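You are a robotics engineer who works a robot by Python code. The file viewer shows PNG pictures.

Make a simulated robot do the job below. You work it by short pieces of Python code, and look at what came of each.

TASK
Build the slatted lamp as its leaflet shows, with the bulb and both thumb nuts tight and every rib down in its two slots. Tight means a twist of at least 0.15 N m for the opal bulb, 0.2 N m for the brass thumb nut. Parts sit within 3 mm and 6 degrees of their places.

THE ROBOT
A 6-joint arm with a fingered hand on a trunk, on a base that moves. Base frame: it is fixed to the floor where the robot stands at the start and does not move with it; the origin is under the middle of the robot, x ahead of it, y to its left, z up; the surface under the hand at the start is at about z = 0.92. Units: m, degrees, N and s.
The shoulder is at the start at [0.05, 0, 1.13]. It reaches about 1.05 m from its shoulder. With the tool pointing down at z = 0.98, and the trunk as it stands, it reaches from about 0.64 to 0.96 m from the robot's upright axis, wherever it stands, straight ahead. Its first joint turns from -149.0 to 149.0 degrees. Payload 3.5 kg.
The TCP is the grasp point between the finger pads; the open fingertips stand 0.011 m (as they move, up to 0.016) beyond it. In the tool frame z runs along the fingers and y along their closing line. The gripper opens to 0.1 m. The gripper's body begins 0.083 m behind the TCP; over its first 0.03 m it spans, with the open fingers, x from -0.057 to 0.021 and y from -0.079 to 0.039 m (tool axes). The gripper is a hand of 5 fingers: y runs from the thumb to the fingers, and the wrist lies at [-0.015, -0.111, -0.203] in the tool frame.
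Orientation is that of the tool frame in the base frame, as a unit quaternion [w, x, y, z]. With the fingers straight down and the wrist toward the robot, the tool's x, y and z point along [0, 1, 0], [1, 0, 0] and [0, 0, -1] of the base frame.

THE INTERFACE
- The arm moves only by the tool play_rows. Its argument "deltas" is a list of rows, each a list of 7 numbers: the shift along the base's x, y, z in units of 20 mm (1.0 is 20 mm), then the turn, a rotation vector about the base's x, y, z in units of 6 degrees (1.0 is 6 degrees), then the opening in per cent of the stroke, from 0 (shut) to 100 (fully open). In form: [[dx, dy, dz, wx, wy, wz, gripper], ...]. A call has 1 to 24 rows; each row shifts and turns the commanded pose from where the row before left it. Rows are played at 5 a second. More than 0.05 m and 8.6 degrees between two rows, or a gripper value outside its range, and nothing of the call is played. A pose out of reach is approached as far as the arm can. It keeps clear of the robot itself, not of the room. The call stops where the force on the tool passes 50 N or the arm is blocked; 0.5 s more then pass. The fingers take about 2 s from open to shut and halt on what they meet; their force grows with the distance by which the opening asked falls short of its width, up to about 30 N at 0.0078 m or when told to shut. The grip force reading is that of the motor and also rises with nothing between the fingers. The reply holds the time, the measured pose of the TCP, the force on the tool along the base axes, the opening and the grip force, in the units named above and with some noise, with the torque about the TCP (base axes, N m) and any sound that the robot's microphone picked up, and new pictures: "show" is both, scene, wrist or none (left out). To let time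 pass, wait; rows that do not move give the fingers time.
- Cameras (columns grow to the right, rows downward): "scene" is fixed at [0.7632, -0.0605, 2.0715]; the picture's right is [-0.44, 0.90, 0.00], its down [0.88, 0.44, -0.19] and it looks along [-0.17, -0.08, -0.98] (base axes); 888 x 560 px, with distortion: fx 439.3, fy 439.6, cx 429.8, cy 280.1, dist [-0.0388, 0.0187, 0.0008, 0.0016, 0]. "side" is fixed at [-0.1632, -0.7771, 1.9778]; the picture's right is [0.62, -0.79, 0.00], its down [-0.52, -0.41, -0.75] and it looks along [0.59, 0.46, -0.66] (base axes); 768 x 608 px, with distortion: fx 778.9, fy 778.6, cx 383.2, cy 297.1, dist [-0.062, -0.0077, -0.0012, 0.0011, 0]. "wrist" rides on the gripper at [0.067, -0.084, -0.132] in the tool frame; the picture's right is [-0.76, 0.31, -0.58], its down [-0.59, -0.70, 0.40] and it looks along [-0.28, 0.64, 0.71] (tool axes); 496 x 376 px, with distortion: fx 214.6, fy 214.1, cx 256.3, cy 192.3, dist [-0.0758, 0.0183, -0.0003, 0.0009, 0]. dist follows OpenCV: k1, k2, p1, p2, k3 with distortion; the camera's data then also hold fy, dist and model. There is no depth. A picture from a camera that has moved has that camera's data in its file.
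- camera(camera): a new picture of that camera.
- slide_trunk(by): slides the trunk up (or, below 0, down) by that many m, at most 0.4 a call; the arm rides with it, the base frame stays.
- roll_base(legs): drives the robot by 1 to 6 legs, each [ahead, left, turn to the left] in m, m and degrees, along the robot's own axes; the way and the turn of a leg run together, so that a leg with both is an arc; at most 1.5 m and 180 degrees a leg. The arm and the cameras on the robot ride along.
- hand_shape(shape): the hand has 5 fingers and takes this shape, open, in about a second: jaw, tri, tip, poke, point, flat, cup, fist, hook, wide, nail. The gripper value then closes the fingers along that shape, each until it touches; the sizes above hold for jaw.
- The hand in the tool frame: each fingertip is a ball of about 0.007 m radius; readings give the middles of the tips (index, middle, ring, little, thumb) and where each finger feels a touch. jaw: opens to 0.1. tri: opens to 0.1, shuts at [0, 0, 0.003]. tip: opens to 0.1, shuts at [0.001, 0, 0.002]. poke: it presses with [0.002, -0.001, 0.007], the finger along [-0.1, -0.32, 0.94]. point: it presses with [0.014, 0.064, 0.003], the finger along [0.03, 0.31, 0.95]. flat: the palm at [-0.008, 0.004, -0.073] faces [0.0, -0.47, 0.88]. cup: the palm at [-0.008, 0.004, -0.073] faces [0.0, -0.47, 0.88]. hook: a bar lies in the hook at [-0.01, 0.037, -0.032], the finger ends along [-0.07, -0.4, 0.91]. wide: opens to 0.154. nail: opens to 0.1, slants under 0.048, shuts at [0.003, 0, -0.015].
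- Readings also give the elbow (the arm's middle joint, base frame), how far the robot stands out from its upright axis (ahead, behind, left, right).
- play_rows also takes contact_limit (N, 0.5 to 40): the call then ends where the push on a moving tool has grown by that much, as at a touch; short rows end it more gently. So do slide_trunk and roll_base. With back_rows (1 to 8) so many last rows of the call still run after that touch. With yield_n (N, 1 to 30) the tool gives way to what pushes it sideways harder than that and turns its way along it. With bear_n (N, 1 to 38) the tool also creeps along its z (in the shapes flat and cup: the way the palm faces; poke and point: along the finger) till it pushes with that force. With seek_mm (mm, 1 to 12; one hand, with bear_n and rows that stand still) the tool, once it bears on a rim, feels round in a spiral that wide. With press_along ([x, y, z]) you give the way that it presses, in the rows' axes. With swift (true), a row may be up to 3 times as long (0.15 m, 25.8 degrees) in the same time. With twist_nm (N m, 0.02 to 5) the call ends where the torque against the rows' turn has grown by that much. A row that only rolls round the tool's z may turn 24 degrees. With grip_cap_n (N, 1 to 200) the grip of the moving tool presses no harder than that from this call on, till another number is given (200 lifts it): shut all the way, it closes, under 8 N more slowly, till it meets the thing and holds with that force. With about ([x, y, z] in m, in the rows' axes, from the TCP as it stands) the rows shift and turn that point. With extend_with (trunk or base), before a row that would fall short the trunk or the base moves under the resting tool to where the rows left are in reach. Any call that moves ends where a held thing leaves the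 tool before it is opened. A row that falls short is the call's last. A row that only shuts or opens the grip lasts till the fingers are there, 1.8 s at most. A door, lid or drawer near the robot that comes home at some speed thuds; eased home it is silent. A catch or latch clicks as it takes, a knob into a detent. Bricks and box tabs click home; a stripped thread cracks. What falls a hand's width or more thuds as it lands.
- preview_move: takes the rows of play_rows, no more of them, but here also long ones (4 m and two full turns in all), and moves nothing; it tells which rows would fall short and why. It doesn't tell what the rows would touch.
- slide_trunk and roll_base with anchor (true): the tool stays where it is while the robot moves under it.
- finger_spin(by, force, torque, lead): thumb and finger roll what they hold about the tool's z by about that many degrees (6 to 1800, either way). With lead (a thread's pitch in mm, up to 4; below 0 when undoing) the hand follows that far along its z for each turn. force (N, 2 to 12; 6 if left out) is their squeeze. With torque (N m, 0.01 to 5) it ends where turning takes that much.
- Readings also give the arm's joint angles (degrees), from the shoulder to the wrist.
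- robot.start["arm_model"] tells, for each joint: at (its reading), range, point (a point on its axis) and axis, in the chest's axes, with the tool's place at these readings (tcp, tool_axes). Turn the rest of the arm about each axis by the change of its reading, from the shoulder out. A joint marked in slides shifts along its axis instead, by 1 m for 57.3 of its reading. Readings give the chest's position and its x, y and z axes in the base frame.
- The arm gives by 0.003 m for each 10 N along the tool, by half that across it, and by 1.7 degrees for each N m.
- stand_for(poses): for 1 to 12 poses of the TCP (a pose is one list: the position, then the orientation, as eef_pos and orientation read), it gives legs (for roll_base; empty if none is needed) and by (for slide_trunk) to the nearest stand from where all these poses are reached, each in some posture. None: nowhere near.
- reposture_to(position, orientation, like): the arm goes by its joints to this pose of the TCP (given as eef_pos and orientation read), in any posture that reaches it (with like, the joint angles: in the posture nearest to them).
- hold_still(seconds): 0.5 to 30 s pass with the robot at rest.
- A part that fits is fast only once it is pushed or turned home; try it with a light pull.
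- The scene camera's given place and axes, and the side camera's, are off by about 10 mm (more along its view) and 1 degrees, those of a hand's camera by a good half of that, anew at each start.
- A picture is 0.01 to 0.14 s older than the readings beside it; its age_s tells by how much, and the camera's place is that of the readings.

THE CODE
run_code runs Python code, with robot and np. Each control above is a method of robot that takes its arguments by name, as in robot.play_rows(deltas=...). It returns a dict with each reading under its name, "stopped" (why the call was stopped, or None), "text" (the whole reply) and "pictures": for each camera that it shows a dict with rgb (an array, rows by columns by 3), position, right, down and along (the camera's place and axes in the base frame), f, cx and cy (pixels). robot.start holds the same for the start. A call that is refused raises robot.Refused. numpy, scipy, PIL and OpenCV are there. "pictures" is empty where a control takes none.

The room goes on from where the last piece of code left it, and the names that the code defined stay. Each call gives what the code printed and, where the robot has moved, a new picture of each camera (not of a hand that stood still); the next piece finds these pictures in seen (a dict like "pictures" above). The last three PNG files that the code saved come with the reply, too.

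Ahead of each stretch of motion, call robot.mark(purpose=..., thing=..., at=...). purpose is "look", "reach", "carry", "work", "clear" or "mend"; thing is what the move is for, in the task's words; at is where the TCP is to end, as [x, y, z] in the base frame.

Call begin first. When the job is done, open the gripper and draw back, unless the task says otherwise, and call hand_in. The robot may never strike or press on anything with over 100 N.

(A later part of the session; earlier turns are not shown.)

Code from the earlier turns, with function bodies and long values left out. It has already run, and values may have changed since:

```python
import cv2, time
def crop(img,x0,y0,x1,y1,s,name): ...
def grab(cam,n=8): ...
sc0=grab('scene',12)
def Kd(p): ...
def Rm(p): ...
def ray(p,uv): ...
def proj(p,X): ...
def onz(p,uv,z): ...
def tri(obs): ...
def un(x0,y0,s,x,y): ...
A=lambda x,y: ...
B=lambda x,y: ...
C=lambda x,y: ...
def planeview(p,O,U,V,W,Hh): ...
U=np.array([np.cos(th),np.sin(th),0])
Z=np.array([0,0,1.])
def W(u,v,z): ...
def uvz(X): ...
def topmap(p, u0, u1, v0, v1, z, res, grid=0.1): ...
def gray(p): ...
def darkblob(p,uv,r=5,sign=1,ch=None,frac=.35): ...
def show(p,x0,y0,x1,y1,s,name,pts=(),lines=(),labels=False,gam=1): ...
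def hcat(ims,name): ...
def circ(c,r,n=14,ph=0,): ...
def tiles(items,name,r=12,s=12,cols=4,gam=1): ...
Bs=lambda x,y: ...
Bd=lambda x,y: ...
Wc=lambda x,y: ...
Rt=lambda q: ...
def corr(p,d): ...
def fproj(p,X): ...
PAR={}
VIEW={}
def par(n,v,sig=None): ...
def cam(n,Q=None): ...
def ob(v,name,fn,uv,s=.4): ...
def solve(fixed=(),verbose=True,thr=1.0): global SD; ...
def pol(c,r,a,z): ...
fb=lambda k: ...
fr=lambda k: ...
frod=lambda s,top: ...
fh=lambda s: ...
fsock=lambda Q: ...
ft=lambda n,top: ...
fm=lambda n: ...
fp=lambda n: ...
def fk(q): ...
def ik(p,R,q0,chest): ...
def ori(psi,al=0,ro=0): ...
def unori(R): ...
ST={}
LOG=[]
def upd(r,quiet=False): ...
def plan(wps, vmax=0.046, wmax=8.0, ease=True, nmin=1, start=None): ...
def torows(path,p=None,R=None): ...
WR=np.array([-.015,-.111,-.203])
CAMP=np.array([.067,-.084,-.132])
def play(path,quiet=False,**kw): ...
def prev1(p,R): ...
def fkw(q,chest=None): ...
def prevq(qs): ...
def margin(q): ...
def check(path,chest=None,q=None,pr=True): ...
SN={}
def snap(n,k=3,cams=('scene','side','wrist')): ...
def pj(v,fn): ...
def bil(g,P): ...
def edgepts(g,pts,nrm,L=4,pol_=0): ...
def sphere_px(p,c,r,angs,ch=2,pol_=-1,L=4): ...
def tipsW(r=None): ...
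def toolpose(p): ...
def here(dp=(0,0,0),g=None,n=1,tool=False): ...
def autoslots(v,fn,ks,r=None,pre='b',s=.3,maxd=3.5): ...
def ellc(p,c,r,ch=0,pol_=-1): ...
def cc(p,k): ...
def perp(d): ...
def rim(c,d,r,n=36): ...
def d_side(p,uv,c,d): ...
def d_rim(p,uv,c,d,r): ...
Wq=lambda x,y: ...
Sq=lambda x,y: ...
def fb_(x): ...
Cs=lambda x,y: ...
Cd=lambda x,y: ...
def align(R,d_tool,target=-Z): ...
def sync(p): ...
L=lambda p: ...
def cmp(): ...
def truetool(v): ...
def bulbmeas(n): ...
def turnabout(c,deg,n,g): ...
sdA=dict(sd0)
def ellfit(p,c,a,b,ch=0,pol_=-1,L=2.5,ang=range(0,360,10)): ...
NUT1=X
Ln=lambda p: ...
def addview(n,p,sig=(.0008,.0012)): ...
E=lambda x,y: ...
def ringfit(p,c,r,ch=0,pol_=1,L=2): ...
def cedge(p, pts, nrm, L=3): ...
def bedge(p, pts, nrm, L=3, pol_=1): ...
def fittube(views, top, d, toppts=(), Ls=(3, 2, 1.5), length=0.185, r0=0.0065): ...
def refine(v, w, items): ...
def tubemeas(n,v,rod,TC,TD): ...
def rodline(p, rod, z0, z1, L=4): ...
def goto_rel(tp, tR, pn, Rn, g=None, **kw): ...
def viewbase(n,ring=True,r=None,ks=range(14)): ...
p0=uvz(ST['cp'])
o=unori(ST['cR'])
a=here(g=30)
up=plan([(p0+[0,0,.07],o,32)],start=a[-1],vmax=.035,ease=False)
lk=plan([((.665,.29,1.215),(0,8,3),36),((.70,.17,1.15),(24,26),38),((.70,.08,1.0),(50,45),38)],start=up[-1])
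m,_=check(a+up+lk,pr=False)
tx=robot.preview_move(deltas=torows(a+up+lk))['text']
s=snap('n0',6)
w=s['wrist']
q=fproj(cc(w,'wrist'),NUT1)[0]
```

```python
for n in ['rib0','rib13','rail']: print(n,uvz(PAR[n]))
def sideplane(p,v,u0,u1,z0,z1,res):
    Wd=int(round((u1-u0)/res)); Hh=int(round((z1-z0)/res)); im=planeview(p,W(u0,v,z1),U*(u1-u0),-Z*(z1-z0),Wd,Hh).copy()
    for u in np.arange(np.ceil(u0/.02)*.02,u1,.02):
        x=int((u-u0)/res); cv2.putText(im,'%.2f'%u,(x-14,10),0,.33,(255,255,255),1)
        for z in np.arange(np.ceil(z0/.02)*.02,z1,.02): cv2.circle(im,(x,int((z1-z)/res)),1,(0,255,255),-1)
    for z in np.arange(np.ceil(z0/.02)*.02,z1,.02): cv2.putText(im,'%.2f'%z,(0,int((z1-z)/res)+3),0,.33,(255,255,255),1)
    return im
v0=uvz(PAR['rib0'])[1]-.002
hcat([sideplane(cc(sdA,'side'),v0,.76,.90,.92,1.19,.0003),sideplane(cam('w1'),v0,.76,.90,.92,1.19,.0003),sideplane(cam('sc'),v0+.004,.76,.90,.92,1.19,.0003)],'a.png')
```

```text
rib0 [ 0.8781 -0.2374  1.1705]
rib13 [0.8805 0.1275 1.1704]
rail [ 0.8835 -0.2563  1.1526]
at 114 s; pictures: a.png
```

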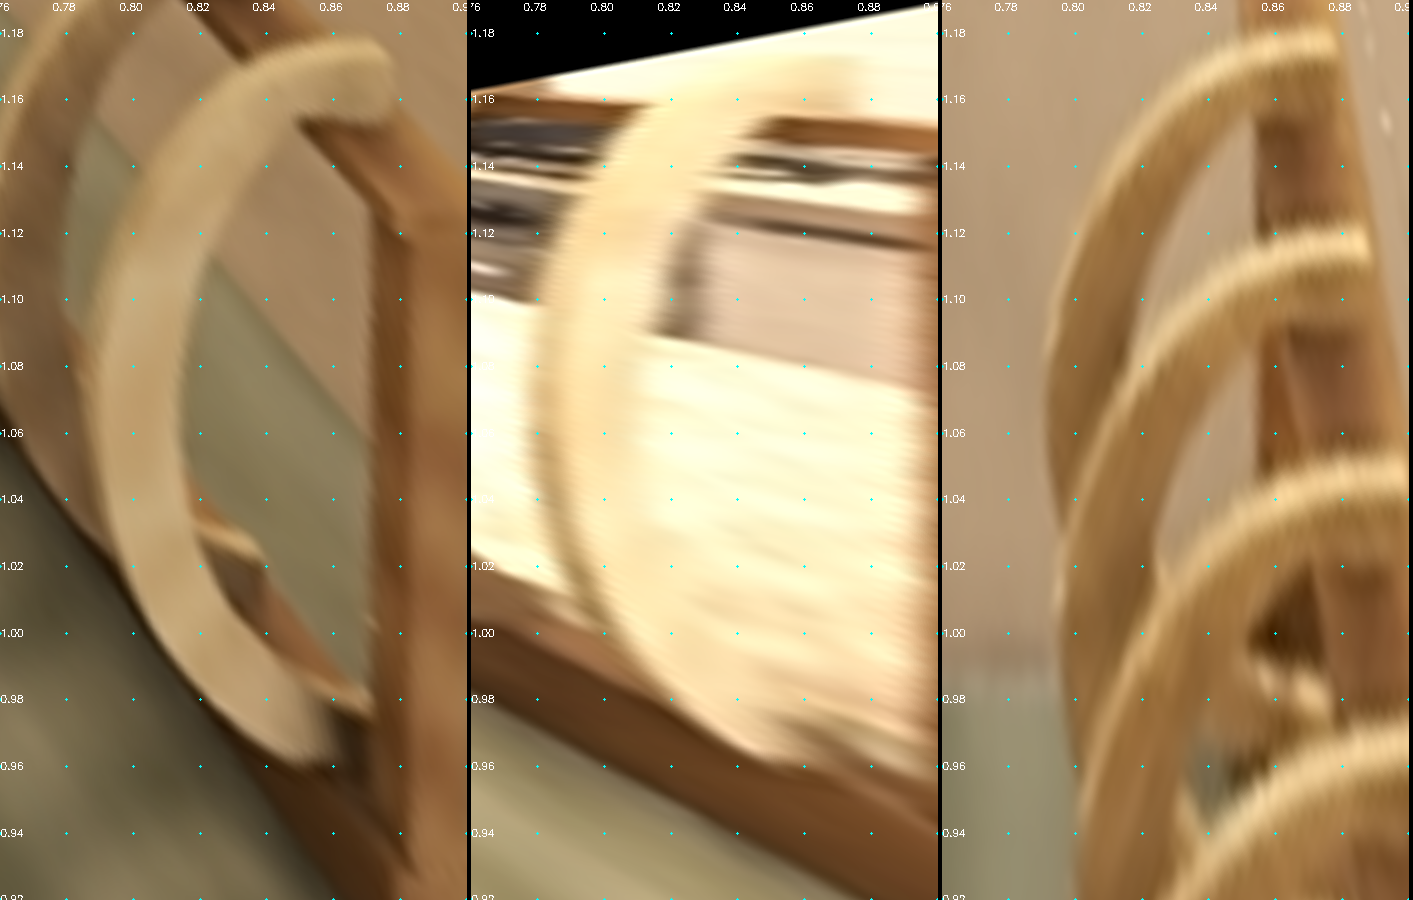

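```python
def fastq(p,R,sh,head):
    # analytic joints (j6<0 branch) for shoulder sh (world) and heading head (deg, world)
    w=p+R@WR; d=w-sh; L=np.linalg.norm(d); a=d/L; h=R@np.array([0,.6,.8])
    j1=head-np.degrees(np.arctan2(a[1],a[0])); j2=90+np.degrees(np.arcsin(a[2])); j6=-np.degrees(np.arccos(a@h))
    dn=-Z+a*(a@Z); dn/=np.linalg.norm(dn); lf=np.cross(a,dn)*-1; hp=h-a*(a@h)
    j5=np.degrees(np.arctan2(hp@lf,hp@dn))
    e=-(a-h*(a@h)); e/=np.linalg.norm(e); et=R.T@e; j7=np.degrees(np.arctan2(-et[0],et@np.array([0,-.8,.6])))
    return np.array([j1,j2,0,np.degrees(L-.4797),j5,j6,j7])
sh=ST['chest'][0]+ST['chest'][1]@[.0516,.0006,0]; print(fastq(ST['p'],ST['R'],sh,0),ST['q'])
for r_ in LOG[5:40:7]:
    print(fastq(np.array(r_['eef_pos']),Rt(r_['orientation']),np.array(r_['chest position'])+[.0516,.0006,0],0).round(1),r_['joint angles'])
```

```text
[  31.485    75.2262    0.        4.1992  -88.2909  -61.629  -102.3869] [  31.4   75.1    0.     4.3   88.6  -61.5 -102.7]
[ 28.3  83.4   0.    1.9 -67.1 -60.9 -84.7] [28.2, 83.4, 0.0, 1.9, 67.2, -60.9, -84.6]
[-23.5  87.7   0.    2.9  59.5 -66.6  79.5] [-23.6, 87.5, 0.0, 3.0, -59.7, -66.5, 79.9]
[  33.2  105.2    0.     2.4   37.9 -103.    82.1] [33.0, 105.1, 0.0, 2.4, -38.1, -103.1, 82.4]
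[-17.8 108.7   0.    7.2  22.6 -84.   51.2] [-17.8, 108.7, 0.0, 7.2, -22.7, -83.9, 51.2]
at 114 s; pictures: none, as the robot has not moved
```

```python
def mg(p,R,sh):
    q=fastq(p,R,sh,0); q[4]*=-1; q[0]=0; return margin(q)
LC=uvz(PAR['base']); PH=np.degrees(PAR['bslot'][1])
def ribmargin(k,grip,lam,sh,vr):
    ph=PH+k*360/14; e=np.array([np.cos(np.radians(ph)),np.sin(np.radians(ph))]); s=1 if grip=='B' else -1; ms=[]
    for rr,z in((.105,1.155),(.145,1.175)):
        ms.append(mg(W(*(LC[:2]+rr*e),z),ori(ph+90*s,0,lam*s),sh))
    mr=min(mg(W(u,vr,z),ori(-90*s,0,lam*s),sh) for u,z in((.835,1.155),(.835,1.175)))
    return min(ms),mr
def table(su,sv,sz=1.213,pr=True):
    sh=W(su,sv,sz); out=[]
    for k in range(14):
        best=[]
        for grip,vrs in(('B',(-.237,-.07)),('A',(-.04,.128))):
            c=[(min(min(ribmargin(k,grip,lam,sh,vr)) for vr in vrs),lam) for lam in(-10,0,10,20,30,40)]; best.append(max(c))
        out.append(best)
    if pr: print('stand',su,sv,' '.join('%d:B%d/%d,A%d/%d'%(k,b[0][0],b[0][1],b[1][0],b[1][1]) for k,b in enumerate(out)))
    return out
for su in(.12,.16,.19):
    for sv in(-.3,-.2,-.1,0,.1):
        o=table(su,sv,pr=False); print(su,sv,[int(max(b[0][0],b[1][0])) for b in o],''.join('B' if b[0][0]>b[1][0] else 'A' for b in o))
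for su,sv in((.15,-.2),(.17,-.2),(.17,-.26),(.19,-.26)):
    sh=W(su,sv,1.213); print(su,sv,'sweep',[int(mg(W(.945,v,1.105),ori(ps),sh)) for v,ps in((.115,55),(.115,70),(-.22,40),(-.22,55))],'nut2',[int(mg(W(.945,-.238,.944),ori(ps),sh)) for ps in(60,70,80)],'rod',int(mg(W(.614,.277,1.35),ori(20),sh)),int(mg(W(.614,.369,1.18),ori(40),sh)))
```

```text
0.12 -0.3 [-6, -21, -28, -14, -8, 8, 33, 28, 20, 21, 15, 22, 27, 6] BBAAAAAAAAABBB
0.12 -0.2 [3, -3, -15, -9, 5, 26, 30, 8, 15, 14, 10, 15, 30, 18] BBAAAAAABABBBB
0.12 -0.1 [3, -2, -2, 5, 19, 33, 7, -4, 5, 7, 1, 7, 29, 24] BBBAAAABBBBBBB
0.12 0 [2, -4, 3, 10, 20, 11, -8, -1, -4, 1, -7, 0, 25, 19] BBAAAAABBABBBB
0.12 0.1 [-2, -5, 6, 13, 19, -11, -15, -7, -7, -6, -16, -8, 22, 8] BAAAAABBBAABBB
0.16 -0.3 [-1, -13, -23, -13, -7, 8, 30, 23, 15, 19, 16, 18, 25, 12] BBAAAAAAAAABBB
0.16 -0.2 [8, -4, -9, -4, 6, 25, 25, 6, 11, 9, 9, 9, 24, 24] BBBAAAAABBABBB
0.16 -0.1 [5, -2, -3, 6, 18, 25, 3, -6, 2, 1, 0, 0, 18, 24] BBBAAAAABAABBB
0.16 0 [2, -5, 1, 8, 19, 5, -15, -5, -8, -7, -8, -10, 14, 20] BBAAAAABBAABBB
0.16 0.1 [-3, -6, 4, 10, 12, -18, -18, -13, -13, -10, -17, -20, 13, 8] BAAAAABBBAABBB
0.19 -0.3 [-1, -8, -19, -13, -4, 9, 22, 21, 10, 17, 17, 12, 17, 17] BBAAAAAAAAABBB
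0.19 -0.2 [8, -5, -5, -4, 6, 18, 18, 4, 9, 8, 9, 5, 19, 19] BBBAAAAABBABBB
0.19 -0.1 [6, -2, -1, 5, 17, 18, 0, -9, 0, -1, 0, -2, 10, 20] BBAAAAABBBABBB
0.19 0 [3, -5, 0, 6, 18, 1, -18, -8, -10, -11, -8, -17, 5, 21] BBAAAAABBAABBB
0.19 0.1 [-3, -7, 3, 9, 8, -22, -21, -17, -19, -13, -17, -27, 5, 8] BAAAAABBBAAABB
0.15 -0.2 sweep [8, 2, 22, 6] nut2 [10, 6, 1] rod 16 32
0.17 -0.2 sweep [14, 7, 25, 6] nut2 [10, 6, 4] rod 16 32
0.17 -0.26 sweep [8, 2, 29, 11] nut2 [13, 7, 5] rod 18 33
0.19 -0.26 sweep [14, 7, 32, 10] nut2 [13, 7, 5] rod 17 33
at 114 s; pictures: none, as the robot has not moved
```

```python
T2=uvz(ft('t2',1)(PAR))
pth=plan([((.695,.04,1.11),(44,32),38),((.66,-.10,1.165),(32,12),38),((T2[0]-.001,T2[1]-.0005,1.15),(22,0),38)])
m,_=check(pth,pr=False); tx=robot.preview_move(deltas=torows(pth))['text']; print(m,len(pth),tx)
if tx.startswith('every'):
    robot.mark(purpose='reach',thing='brass tube',at=W(T2[0],T2[1],1.107).tolist())
    play(pth); r=upd(robot.hand_shape(shape='tip')); ST['g']=100
    s=snap('t2a',3); show(s['wrist'],0,0,496,376,2.6,'a.png',[fproj(cc(s['wrist'],'wrist'),ft('t2',k)(PAR))[0] for k in(0,1)])
```

```text
13.671300961515897 10 every row is in reach
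fingertips at the last pose, as now bent (base frame): [[0.53, -0.392, 1.144], [0.531, -0.41, 1.144], [0.49, -0.427, 1.189], [0.49, -0.437, 1.197], [0.478, -0.404, 1.145]]
t 116.7 uvz [ 0.6083 -0.217   1.1487] ori [22.08  0.18  0.48] F [ 1.2 -0.2 -0.8] T [-0.    0.01  0.  ] w 0.0375 gf 0.0 q [50.9, 104.6, 0.0, 4.9, 29.7, -82.1, -51.9]  
  > joints allow a turn about the tool's z of: [150.0, -10.0]
   err mm [ 0.1  0.1 -1.3]
t 117.6 uvz [ 0.6078 -0.2169  1.1488] ori [22.08  0.09  0.4 ] F [0.7 0.  0.6] T [-0.01  0.01  0.01] w 0.0993 gf 0.0 q [50.9, 104.6, 0.0, 4.9, 29.7, -82.1, -52.0]
at 118 s; pictures: scene, wrist, side, a.png
```

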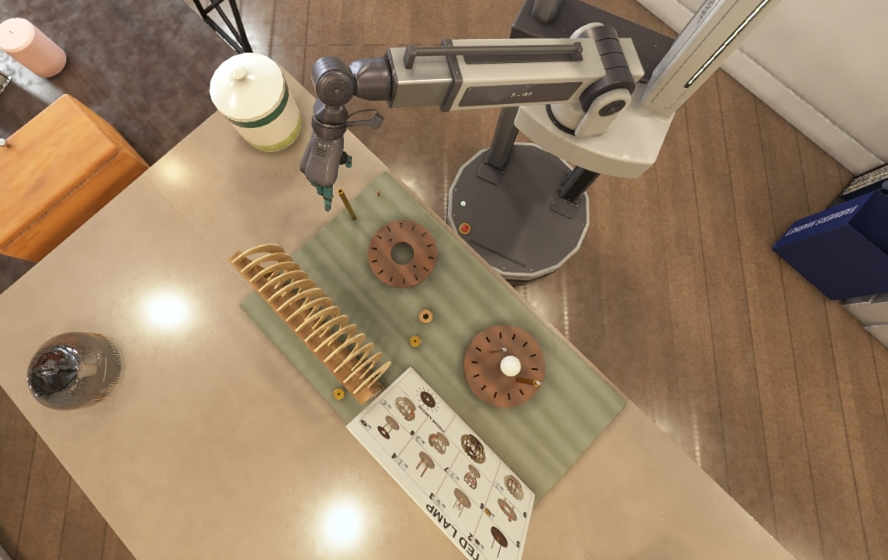

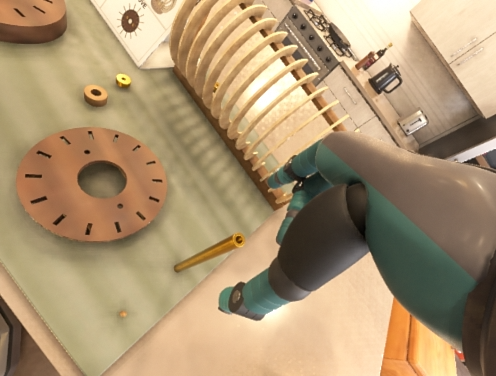

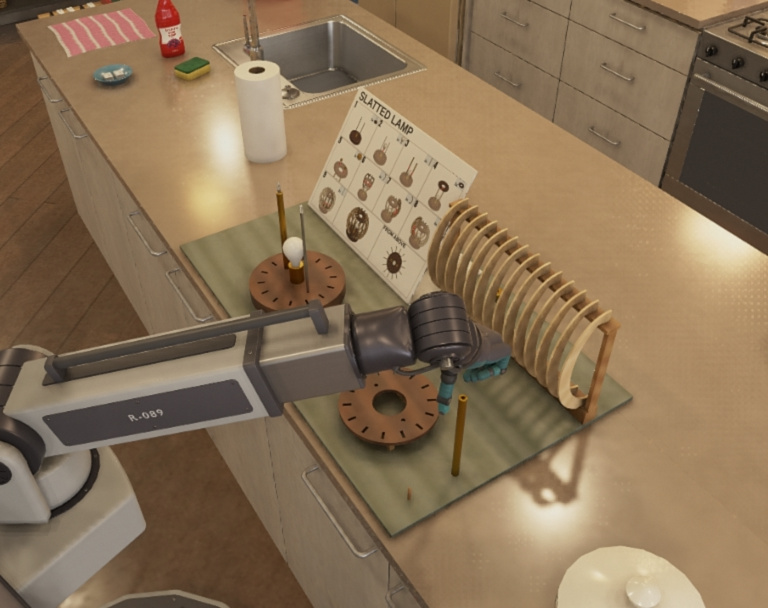

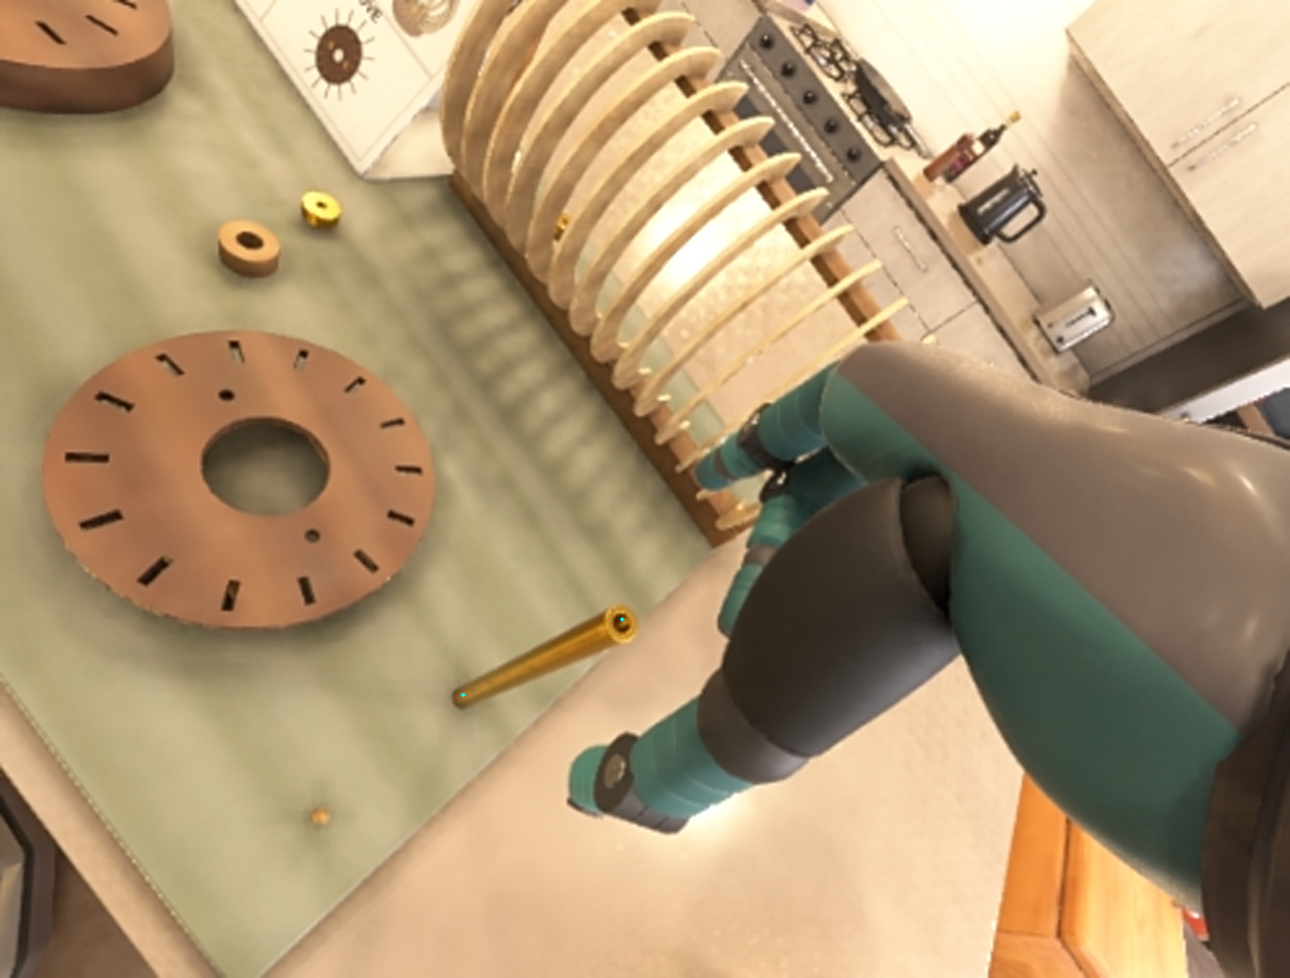

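```python
for k in ('t1c','t1f'): VIEW.pop(k,None)
for k in ('d_t1c','d_t1e','d_t1f'): PAR.pop(k,None)
w=SN['t2a']['wrist']; addview('w8',w)
autoslots('w8',fr,(0,1,6,7,8,9,10,11,12,13),pre='r',s=.4)
for s_,q in((1,E(226,395)),(-1,E(312,536))): ob('w8','h%d'%s_,fh(s_),darkblob(w,q,6),.3)
ob('w8','t2top',ft('t2',1),ringfit(w,E(620,624),3.7)[0],.3); ob('w8','nut1',fp('nut1'),darkblob(w,E(321,205),2),.4)
w=SN['n0']['wrist']; addview('w9',w); q=fproj(cc(w,'wrist'),NUT1)[0]
ob('w9','nut1',fp('nut1'),un(int(q[0]-30),int(q[1]-28),16,499,441),.3); autoslots('w9',fb,(9,10,11,12),s=.4)
solve(verbose=False)
for n in ['scene','side','wrist','base','ring','rslot','bslot','rod','zm','t2','tl','nut1','d_w8']: print(n,PAR[n],SD[n])
tp,tR=truetool('w8'); print('tube top in tool',tR.T@(ft('t2',1)(PAR)-tp),'true-cmd',uvz(tp-ST['cp']),unori(tR),uvz(PAR['nut1']))
```

```text
w8 [(0, [0.3, 0.6]), (1, [0.3, 0.2]), (6, [-0.3, 1.1]), (7, [0.2, 1.1]), (8, [-0.5, 1.8]), (9, [-0.5, 2.2]), (10, [-0.3, 1.4]), (11, [-0.2, 1.3]), (12, [-0.2, 1.0]), (13, [0.1, 0.8])]
w9 [(10, [0.2, 0.7]), (11, [0.0, 0.6]), (12, [-0.3, 0.4])]
sc 51 rms 0.26 [('lf2', [-1.0, 0.2])]
sd 45 rms 0.26 [('m00', [-0.9, 1.7])]
w0 6 rms 0.48 []
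w1 9 rms 0.32 [('t2top', [-0.3, -1.0])]
w2 21 rms 0.31 [('rodL', [1.1, -0.2])]
w3 12 rms 0.23 []
w4 14 rms 0.33 []
w5 8 rms 0.18 []
vb5 8 rms 0.19 []
vb6 8 rms 0.14 []
w6 9 rms 0.27 []
w7 25 rms 0.19 []
w8 14 rms 0.31 []
w9 4 rms 0.10 []
scene [ 0.0043  0.0027  0.0304  0.0005 -0.0021 -0.0115] [0.0023 0.0027 0.0012 0.0023 0.002  0.001 ]
side [-0.003   0.0027 -0.     -0.0039 -0.0047 -0.0023] [0.0017 0.002  0.0019 0.0013 0.0012 0.0011]
wrist [-0.0017  0.0022 -0.0009  0.0059 -0.0005 -0.0025] [0.0007 0.0006 0.0006 0.001  0.001  0.0009]
base [0.6856 0.1061 0.9615] [0.0005 0.0005 0.0008]
ring [ 0.5416 -0.2405  0.9597] [0.0004 0.0004 0.0008]
rslot [ 0.0728 -0.057 ] [0.0001 0.0015]
bslot [ 0.073  -0.0086] [0.0001 0.0012]
rod [0.046  1.1692] [0.0002 0.001 ]
zm [0.9316] [0.0009]
t2 [ 0.5054 -0.4031] [0.0004 0.0004]
tl [0.185] [0.0007]
nut1 [ 0.7256 -0.1148  0.9462] [0.0011 0.0007 0.0011]
d_w8 [ 0.     -0.0009  0.0003 -0.0006  0.0004 -0.0002] [0.0005 0.0005 0.0006 0.0011 0.0011 0.001 ]
tube top in tool [-0.0008  0.0009  0.0315] true-cmd [-0.0002  0.0006 -0.0018] [22.1046  0.1441  0.485 ] [0.7235 0.1277 0.9462]
at 118 s; pictures: none, as the robot has not moved
```

```python
d=tR@(tR.T@(ft('t2',1)(PAR)-tp)-np.array([.0003,-.0005,-.010])); tgt=ST['cp']+d
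pth=plan([(uvz(tgt),(22,0,-.4),26)],vmax=.012,ease=False)
for i,g in enumerate((50,35,28,24)[:len(pth)]): pth[i]=(pth[i][0],pth[i][1],g)
play(pth+[(pth[-1][0],pth[-1][1],0)]*3,grip_cap_n=18); print(ST['r']['fingertips'])
s=snap('t2b',2,('wrist',)); show(s['wrist'],170,170,310,310,5,'a.png')
```

```text
t 121.5 uvz [ 0.6092 -0.2175  1.1066] ori [22.08 -0.09 -0.24] F [-0.3  0.3 -0.5] T [0.04 0.04 0.  ] w 0.0149 gf 18.0 q [50.7, 100.6, 0.0, 4.4, 29.5, -78.3, -54.2]  
  > mean force: [-0.16, 0.11, 0.19]
  > touch: [[0.0009, 0.0086, 0.0032], -, -, -, [-0.0003, -0.004, 0.0019]]
  > joints allow a turn about the tool's z of: [150.0, -10.0]
   err mm [-0.7 -0.3 -1.9]
[[0.0016, 0.0119, 0.0032], [-0.009, -0.0149, -0.0403], [-0.0234, -0.0191, -0.0498], [-0.031, -0.0187, -0.0595], [-0.0005, -0.0086, 0.0016]]
at 121 s; pictures: scene, wrist, side, a.png
```

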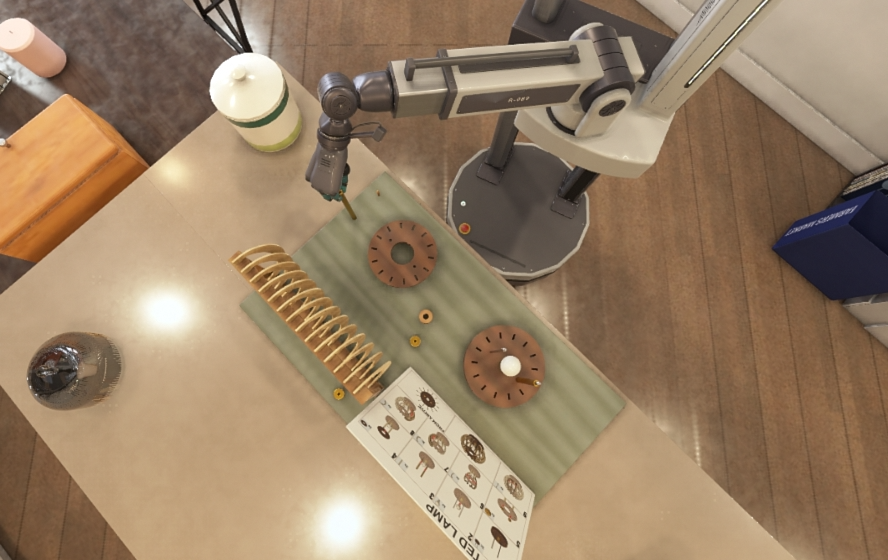

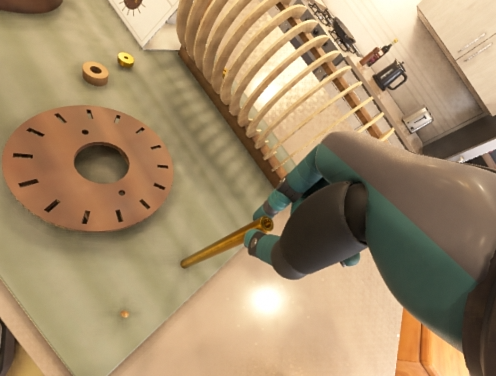

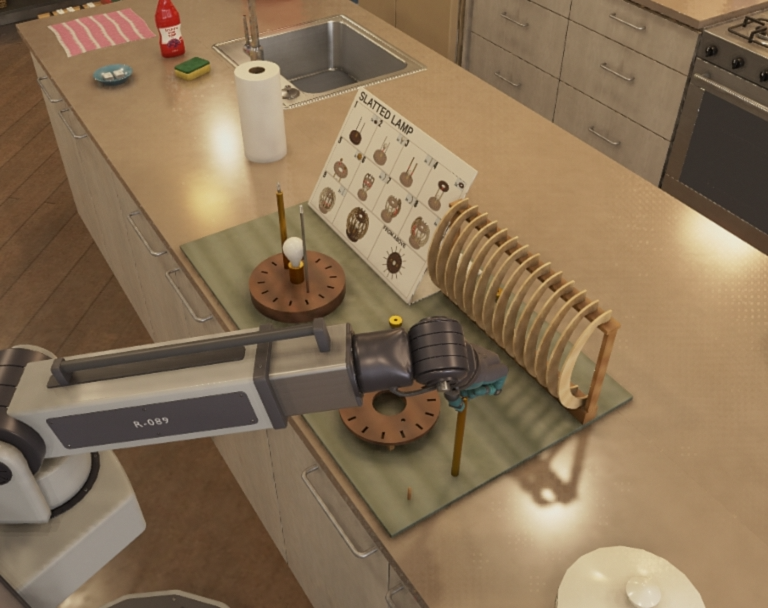

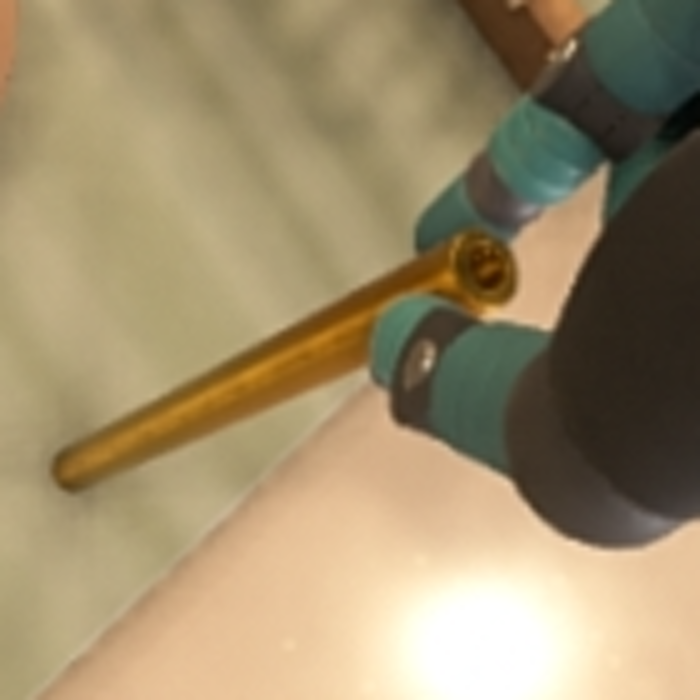

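```python
robot.mark(purpose='carry',thing='brass tube',at=(ST['cp']+Z*.05).tolist())
play(plan([(uvz(ST['cp'])+[0,0,.05],(22,0,-.4),0)],vmax=.018))
print('jar knob',*[uvz(a) if i==0 else a for i,a in enumerate(tri([(cam('sc'),(238,73)),(cam('sd'),(643,592))]))])
viewbase('t2c')
def tubemeas2(n,TC,TD,side=True,s0=.09,ref=None):
    s=SN[n]; w=s['wrist']; cw=cam(n); sdv=cc(s['side'],'side'); tp,tR=truetool(n)
    tq=ringfit(w,fproj(cw,tp+tR@TC)[0],3.6,L=2.5)[0]; tq=ringfit(w,tq,3.6)[0]
    (c,dd),Es=fittube([(cw,.07,.178)]+([(sdv,s0,.18)] if side else []),tp+tR@TC,tR@TD,[(cw,tq)],r0=.0061,Ls=(5,3,2,1.5))
    TC=tR.T@(c-tp); TD=tR.T@dd; e=c+.185*dd; print('top in tool',TC,'dir',TD,'tilt uv',np.degrees(uvz(dd)[:2]),'end',uvz(e))
    q2=fproj(sdv,e)[0]
    hcat([show(w,150,190,300,310,6,None,np.vstack([a[3] for a in Es if a[0] is cw]+[tq]),[fproj(cw,rim(e,dd,.0062))]),show(sdv,q2[0]-25,q2[1]-90,q2[0]+25,q2[1]+30,6,None,np.vstack([a[3] for a in Es if a[0] is sdv]+[q2]),[fproj(sdv,rim(e,dd,.0062))])],'a.png')
    return TC,TD,e,tp,tR
TC,TD,e,tp,tR=tubemeas2('t2c',np.array([.0005,.002,-.011]),np.array([0,0,1.]))
```

```text
t 122.8 uvz [ 0.6099 -0.2162  1.1574] ori [22.08 -0.09 -0.24] F [-0.6 -1.  -1.2] T [-0.04 -0.01  0.01] w 0.0146 gf 17.9 q [50.6, 105.6, 0.0, 5.1, 29.0, -82.7, -51.6]  
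  > touch: [[-0.0001, 0.0079, 0.0027], -, -, -, [0.0001, -0.004, 0.0021]]
  > joints allow a turn about the tool's z of: [140.0, -10.0]
   err mm [ 0.   1.  -1.1]
jar knob [ 0.5822 -0.5857  1.1469] [array([-0.25, -0.01]), array([-0.47,  0.07])]
12 slots
t2c delta [ 1.6  0.7  0.2 -0.3 -0.3  0.8] rms px 0.3
tube fit rms 0.21 r 0.00613 [22, 22, 7, 22, 22, 7]
top in tool [ 0.0006  0.0027 -0.0104] dir [-0.0006 -0.0176  0.9998] tilt uv [-1.0264 -0.584 ] end [ 0.6088 -0.2174  0.9835]
at 123 s; pictures: scene, wrist, side, a.png
```

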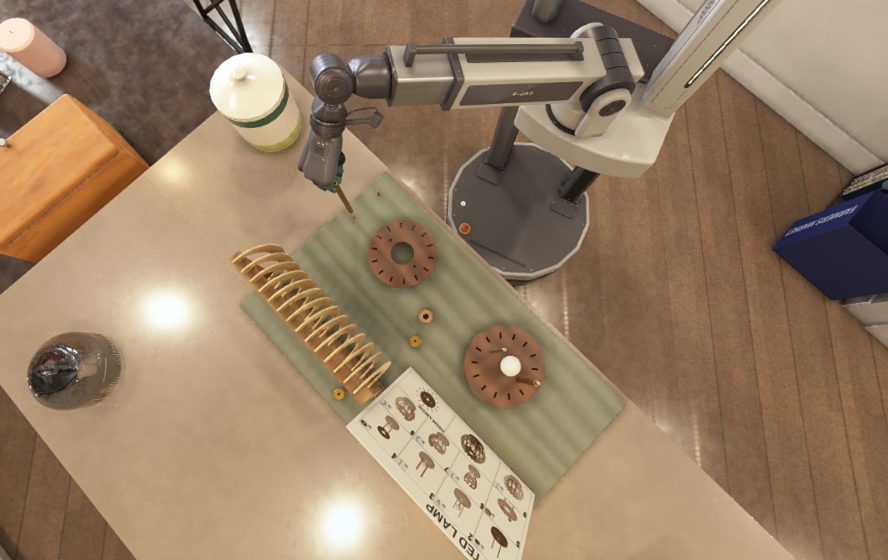

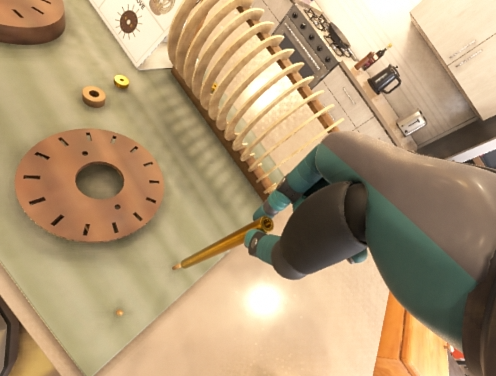

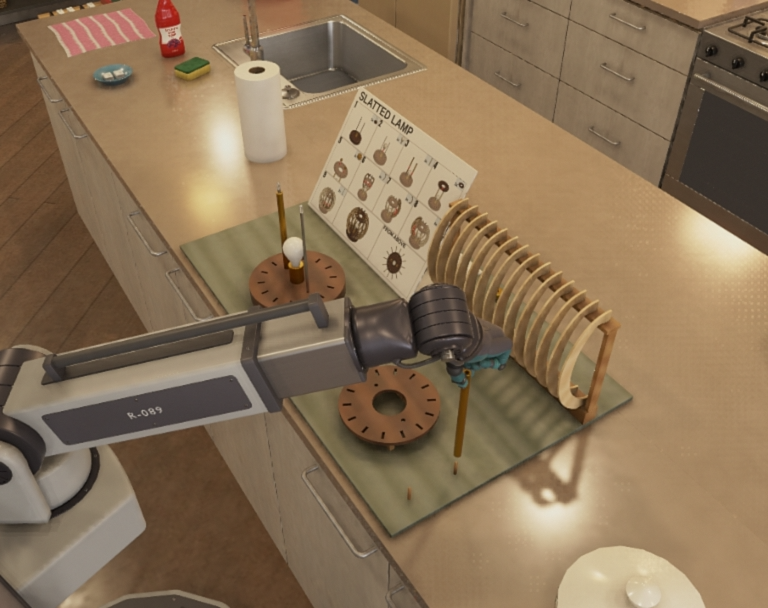

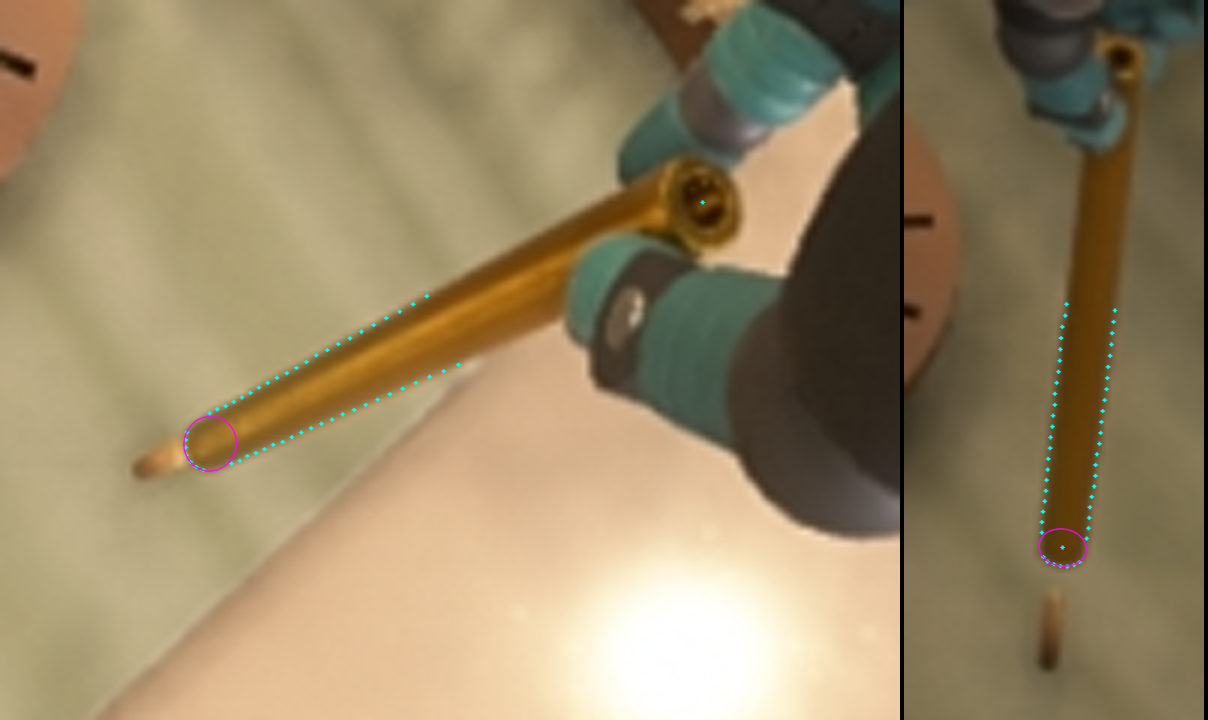

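```python
sdv=cc(SN['t1a']['side'],'side'); show(SN['b2']['side'],100,230,420,608,2.6,'a.png',gam=.6)
for q in((237,484),(281,556),(186,420)):
    print([uvz(onz(sdv,q,z)).round(3) for z in(0,.1)])
print('edge',uvz(onz(sdv,(352,489),.925)),uvz(onz(cam('sc'),(700,468),.925)),ST['r']['stands out'],ST['r']['robot x, y, heading'])
print(uvz(onz(cam('w0'),un(0,0,2.5,247,645),.1)),uvz(onz(cam('w0'),un(0,0,2.5,247,645),.0)),uvz(onz(cam('w0'),un(0,0,2.5,270,422),.89)))
```

```text
[array([0.489, 0.62 , 0.   ]), array([0.469, 0.549, 0.1  ])]
[array([0.487, 0.332, 0.   ]), array([0.468, 0.275, 0.1  ])]
[array([0.456, 0.94 , 0.   ]), array([0.438, 0.853, 0.1  ])]
edge [ 0.4556 -0.1478  0.925 ] [0.4559 0.8339 0.925 ] [0.549, 0.31, 0.31, 0.477] [0.0001, 0.0017, -0.5]
[ 0.4706 -0.2368  0.1   ] [ 0.4808 -0.224   0.    ] [ 0.443  -0.2687  0.89  ]
at 123 s; pictures: a.png
```

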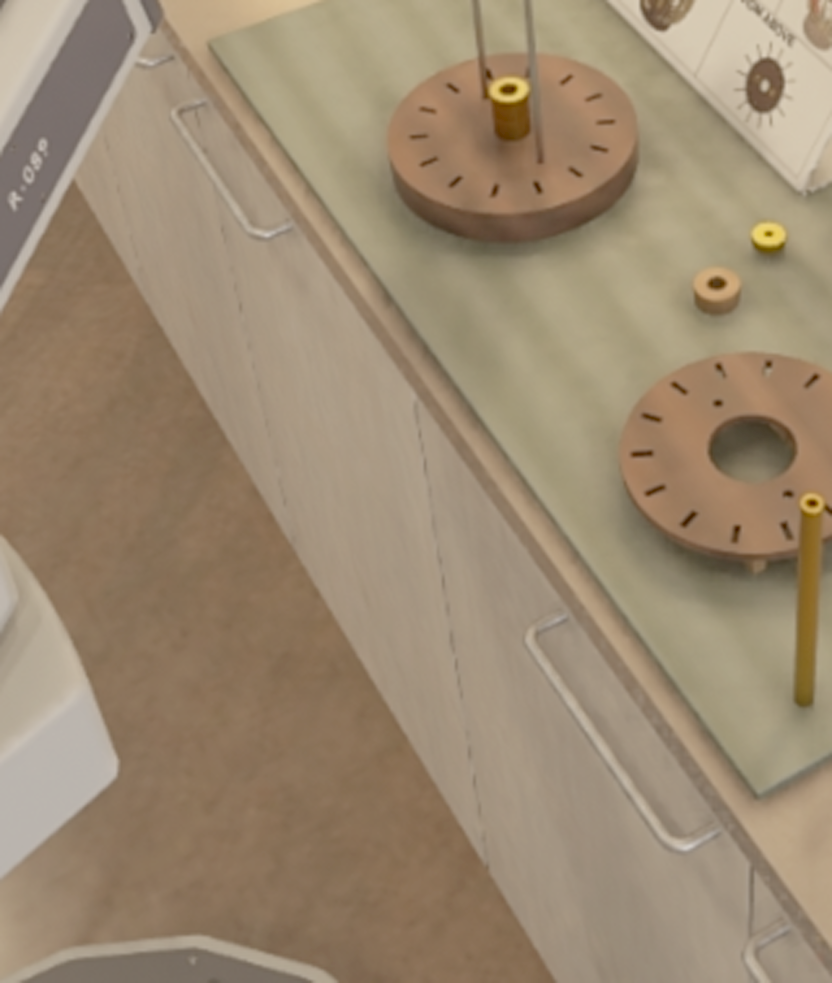

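```python
def rollto(u,v,turn=0,**kw):
    x,y,h=ST['r']['robot x, y, heading']; d=W(u,v,0)[:2]-[x,y]; h=np.radians(h); leg=[float(d@[np.cos(h),np.sin(h)]),float(d@[-np.sin(h),np.cos(h)]),turn]
    r=upd(robot.roll_base(legs=[leg],**kw)); ST['cp'],ST['cR']=ST['p'].copy(),ST['R'].copy()
    x,y,h=r['robot x, y, heading']; print('leg',np.round(leg,3),'robot uv',uvz([x,y,0])[:2],h,'shoulder',uvz(shoulder())); return r
def shoulder(): return ST['chest'][0]+ST['chest'][1]@[.0516,.0006,0]
robot.mark(purpose='carry',thing='brass tube',at=(ST['p']+W(.108,-.216,0)).tolist())
r=rollto(.108,-.216); print(r['chest position'],r['chest axes'])
```

```text
t 124.8 uvz [ 0.7208 -0.4345  1.1569] ori [22.08 -0.08 -0.08] F [ 0.3 -0.2 -0.9] T [0.   0.02 0.02] w 0.0146 gf 18.0 q [50.7, 105.6, 0.0, 5.1, 29.1, -82.7, -51.7]  
  > touch: [[0.0012, 0.0076, 0.003], -, -, -, [0.0005, -0.0033, 0.0024]]
leg [ 0.034 -0.241  0.   ] robot uv [ 0.1132 -0.2145] -0.1 shoulder [ 0.1591 -0.2001  1.2068]
[0.0337, -0.2416, 1.2067] [[1.0, -0.0001, 0.001], [0.0001, 1.0, 0.0006], [-0.001, -0.0006, 1.0]]
at 125 s; pictures: scene, wrist, side
```

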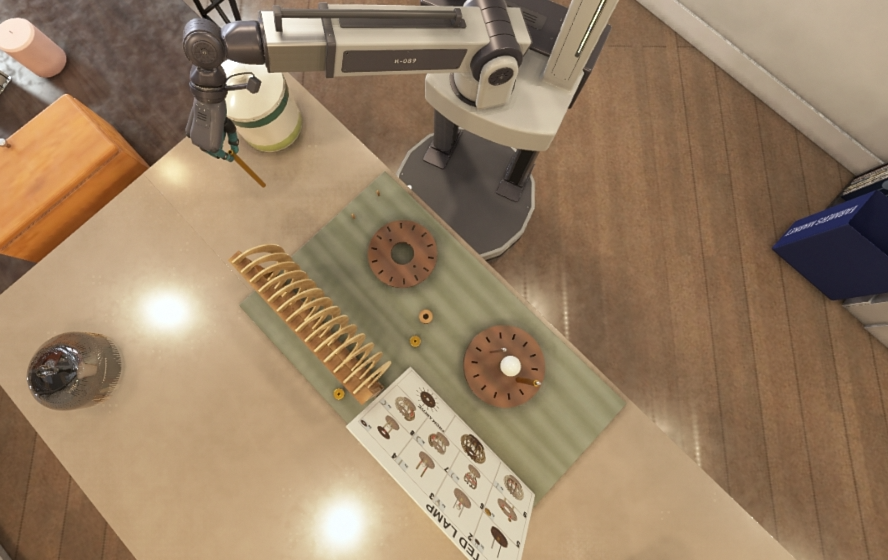

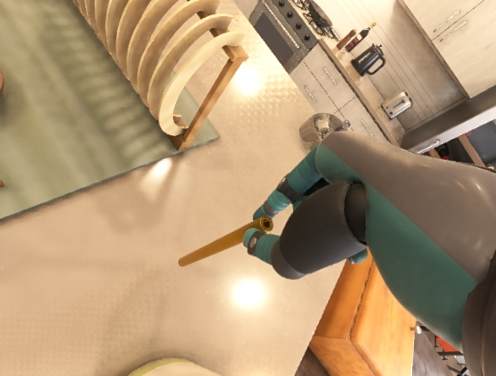

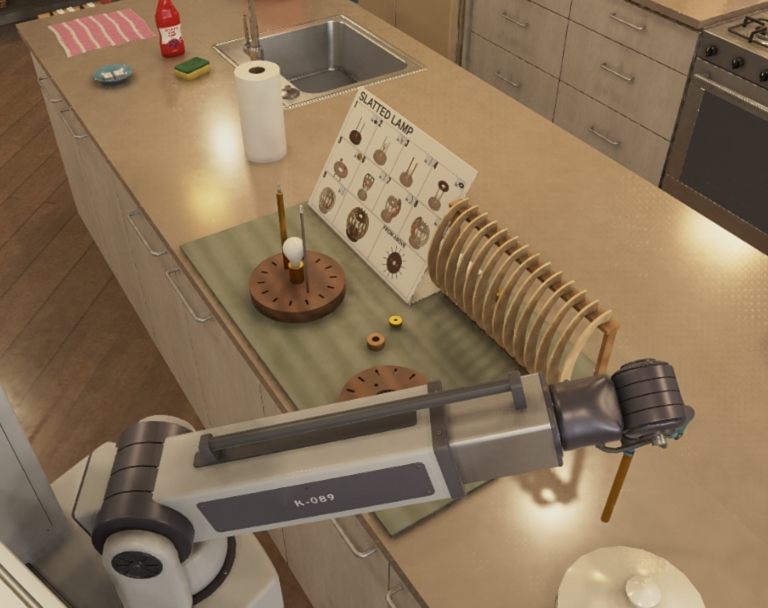

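```python
NUT2=onz(cam('sc'),darkblob(sc0,A(535,1098),3),PAR['nut1'][2]); n2=uvz(NUT2); print(n2)
Rs=align(ori(55),TD); os_=unori(Rs); TB=TC+.185*TD
ph=W(n2[0],n2[1]+.025,.9316+.03)-Rs@TB; print(uvz(ph),os_)
pth=plan([((.88,-.385,1.155),(32,0),0),((.955,-.27,1.15),(42,0),0),((.955,-.08,1.145),(53,.7),0),(uvz(ph),os_,0)],vmax=.04)
m,_=check(pth); tx=robot.preview_move(deltas=torows(pth))['text']; print(m,len(pth),tx)
```

```text
[0.9449 0.0857 0.9462]
[0.9439 0.1082 1.1362] [55.0003  1.0068  0.0368]
[ 0.744 -0.433  1.157] [23. -0. -0.] wrist [ 0.648 -0.491  1.36 ] [ 49.8 105.1   6.2  29.3 -82.3 -52. ] m 15 
[ 0.782 -0.427  1.157] [25. -0. -0.] wrist [ 0.687 -0.488  1.36 ] [ 47.6 104.3   8.1  29.3 -81.4 -52.2] m 16 
[ 0.818 -0.416  1.156] [27. -0. -0.] wrist [ 0.726 -0.48   1.359] [ 45.3 103.6   9.8  29.4 -80.7 -52.4] m 16 
[ 0.853 -0.401  1.156] [30. -0. -0.] wrist [ 0.764 -0.469  1.359] [ 43.  102.9  11.4  29.5 -80.3 -52.8] m 16 
[ 0.886 -0.381  1.155] [33.  0.  0.] wrist [ 0.8   -0.453  1.358] [ 40.6 102.4  12.9  29.7 -80.  -53.5] m 16 
[ 0.914 -0.355  1.154] [35.  0.  0.] wrist [ 0.832 -0.431  1.357] [ 38.  101.9  14.1  29.8 -79.7 -53.9] m 16 
[ 0.937 -0.324  1.152] [38.  0.  0.] wrist [ 0.858 -0.404  1.355] [ 35.3 101.5  15.1  29.8 -79.3 -54. ] m 16 
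[ 0.952 -0.289  1.151] [41.  0.  0.] wrist [ 0.878 -0.373  1.354] [ 32.5 101.3  15.7  29.8 -79.  -54.1] m 16 
[ 0.955 -0.251  1.149] [43.  0.  0.] wrist [ 0.885 -0.338  1.352] [ 29.8 101.2  15.6  29.8 -79.  -54.1] m 16 
[ 0.955 -0.213  1.148] [46.  0.  0.] wrist [ 0.889 -0.304  1.351] [ 27.1 101.1  15.5  30.  -78.9 -54.3] m 16 
[ 0.955 -0.175  1.148] [49.  0. -0.] wrist [ 0.892 -0.269  1.35 ] [ 24.4 101.   15.5  30.1 -78.6 -54.3] m 16 
[ 0.955 -0.136  1.147] [51.  0. -0.] wrist [ 0.896 -0.233  1.349] [ 21.6 100.9  15.5  30.  -78.2 -53.9] m 17 
[ 0.955 -0.098  1.146] [53.  1.  0.] wrist [ 0.898 -0.197  1.347] [ 18.8 100.8  15.6  29.7 -77.4 -52.9] m 17 
[ 0.955 -0.06   1.144] [53.  1.  0.] wrist [ 0.899 -0.16   1.346] [ 15.9 100.6  15.7  29.  -76.2 -51.1] m 17 
[ 0.954 -0.022  1.143] [54.  1.  0.] wrist [ 0.899 -0.122  1.344] [ 13.  100.5  15.8  28.2 -74.9 -49.2] m 16 
[0.951 0.017 1.141] [54.  1.  0.] wrist [ 0.897 -0.085  1.342] [ 10.1 100.3  16.   27.2 -73.6 -47.1] m 15 
[0.949 0.055 1.139] [55.  1.  0.] wrist [ 0.895 -0.047  1.34 ] [  7.3 100.1  16.2  26.2 -72.3 -44.9] m 14 
[0.945 0.093 1.137] [55.  1.  0.] wrist [ 0.892 -0.009  1.338] [  4.4  99.9  16.5  25.  -70.9 -42.5] m 12 
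[0.944 0.108 1.136] [55.  1.  0.] wrist [0.891 0.006 1.337] [  3.3  99.8  16.7  24.5 -70.4 -41.5] m 12 
11.726648994969384 19 every row is in reach
fingertips at the last pose, as now bent (base frame): [[0.937, -0.197, 1.134], [0.919, -0.221, 1.186], [0.924, -0.235, 1.191], [0.932, -0.241, 1.2], [0.92, -0.209, 1.135]]
at 125 s; pictures: scene, wrist, side
```

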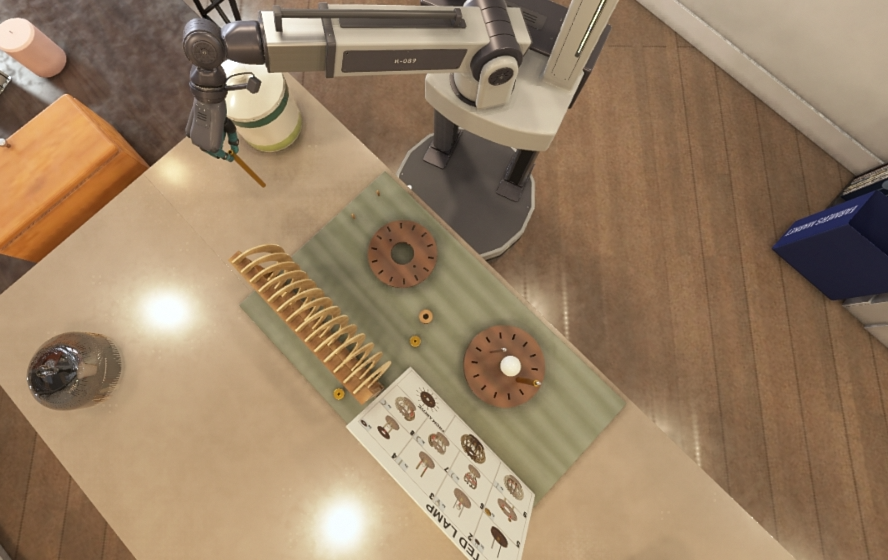

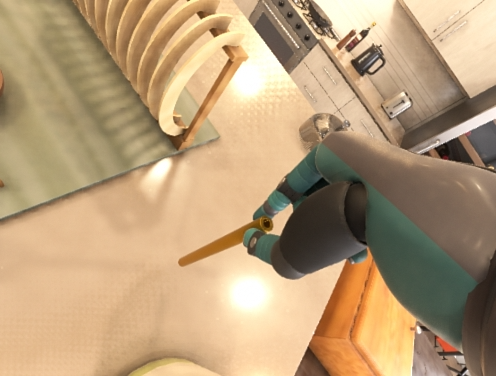

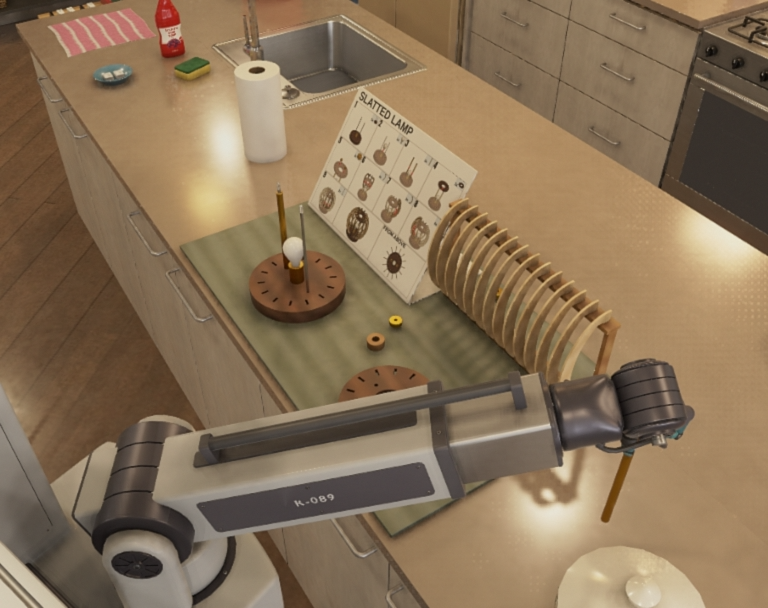

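```python
snap('rk0',6)
robot.mark(purpose='reach',thing='brass thumb nut',at=ph.tolist())
play(pth); s=snap('sw0',4)
hcat([show(s['scene'],280,330,400,440,6,None,[fproj(cam('sc'),ST['p']+ST['R']@TB)[0]]),show(s['wrist'],110,170,300,330,3.5,None,[fproj(cc(s['wrist'],'wrist'),NUT2)[0]])],'a.png')
```

```text
t 129.9 uvz [0.9443 0.1077 1.1373] ori [55.25  0.82 -0.1 ] F [ 0.1 -1.  -1.8] T [-0.03  0.01 -0.02] w 0.0135 gf 18.0 q [3.4, 99.7, 0.0, 16.8, 24.4, -70.6, -41.7]  
  > touch: [[0.0008, 0.0084, 0.003], -, -, -, [0.0014, -0.0034, 0.0018]]
  > joints allow a turn about the tool's z of: [110.0, -20.0]
   err mm [ 0.4 -0.5  1.1]
at 130 s; pictures: scene, wrist, side, a.png
```

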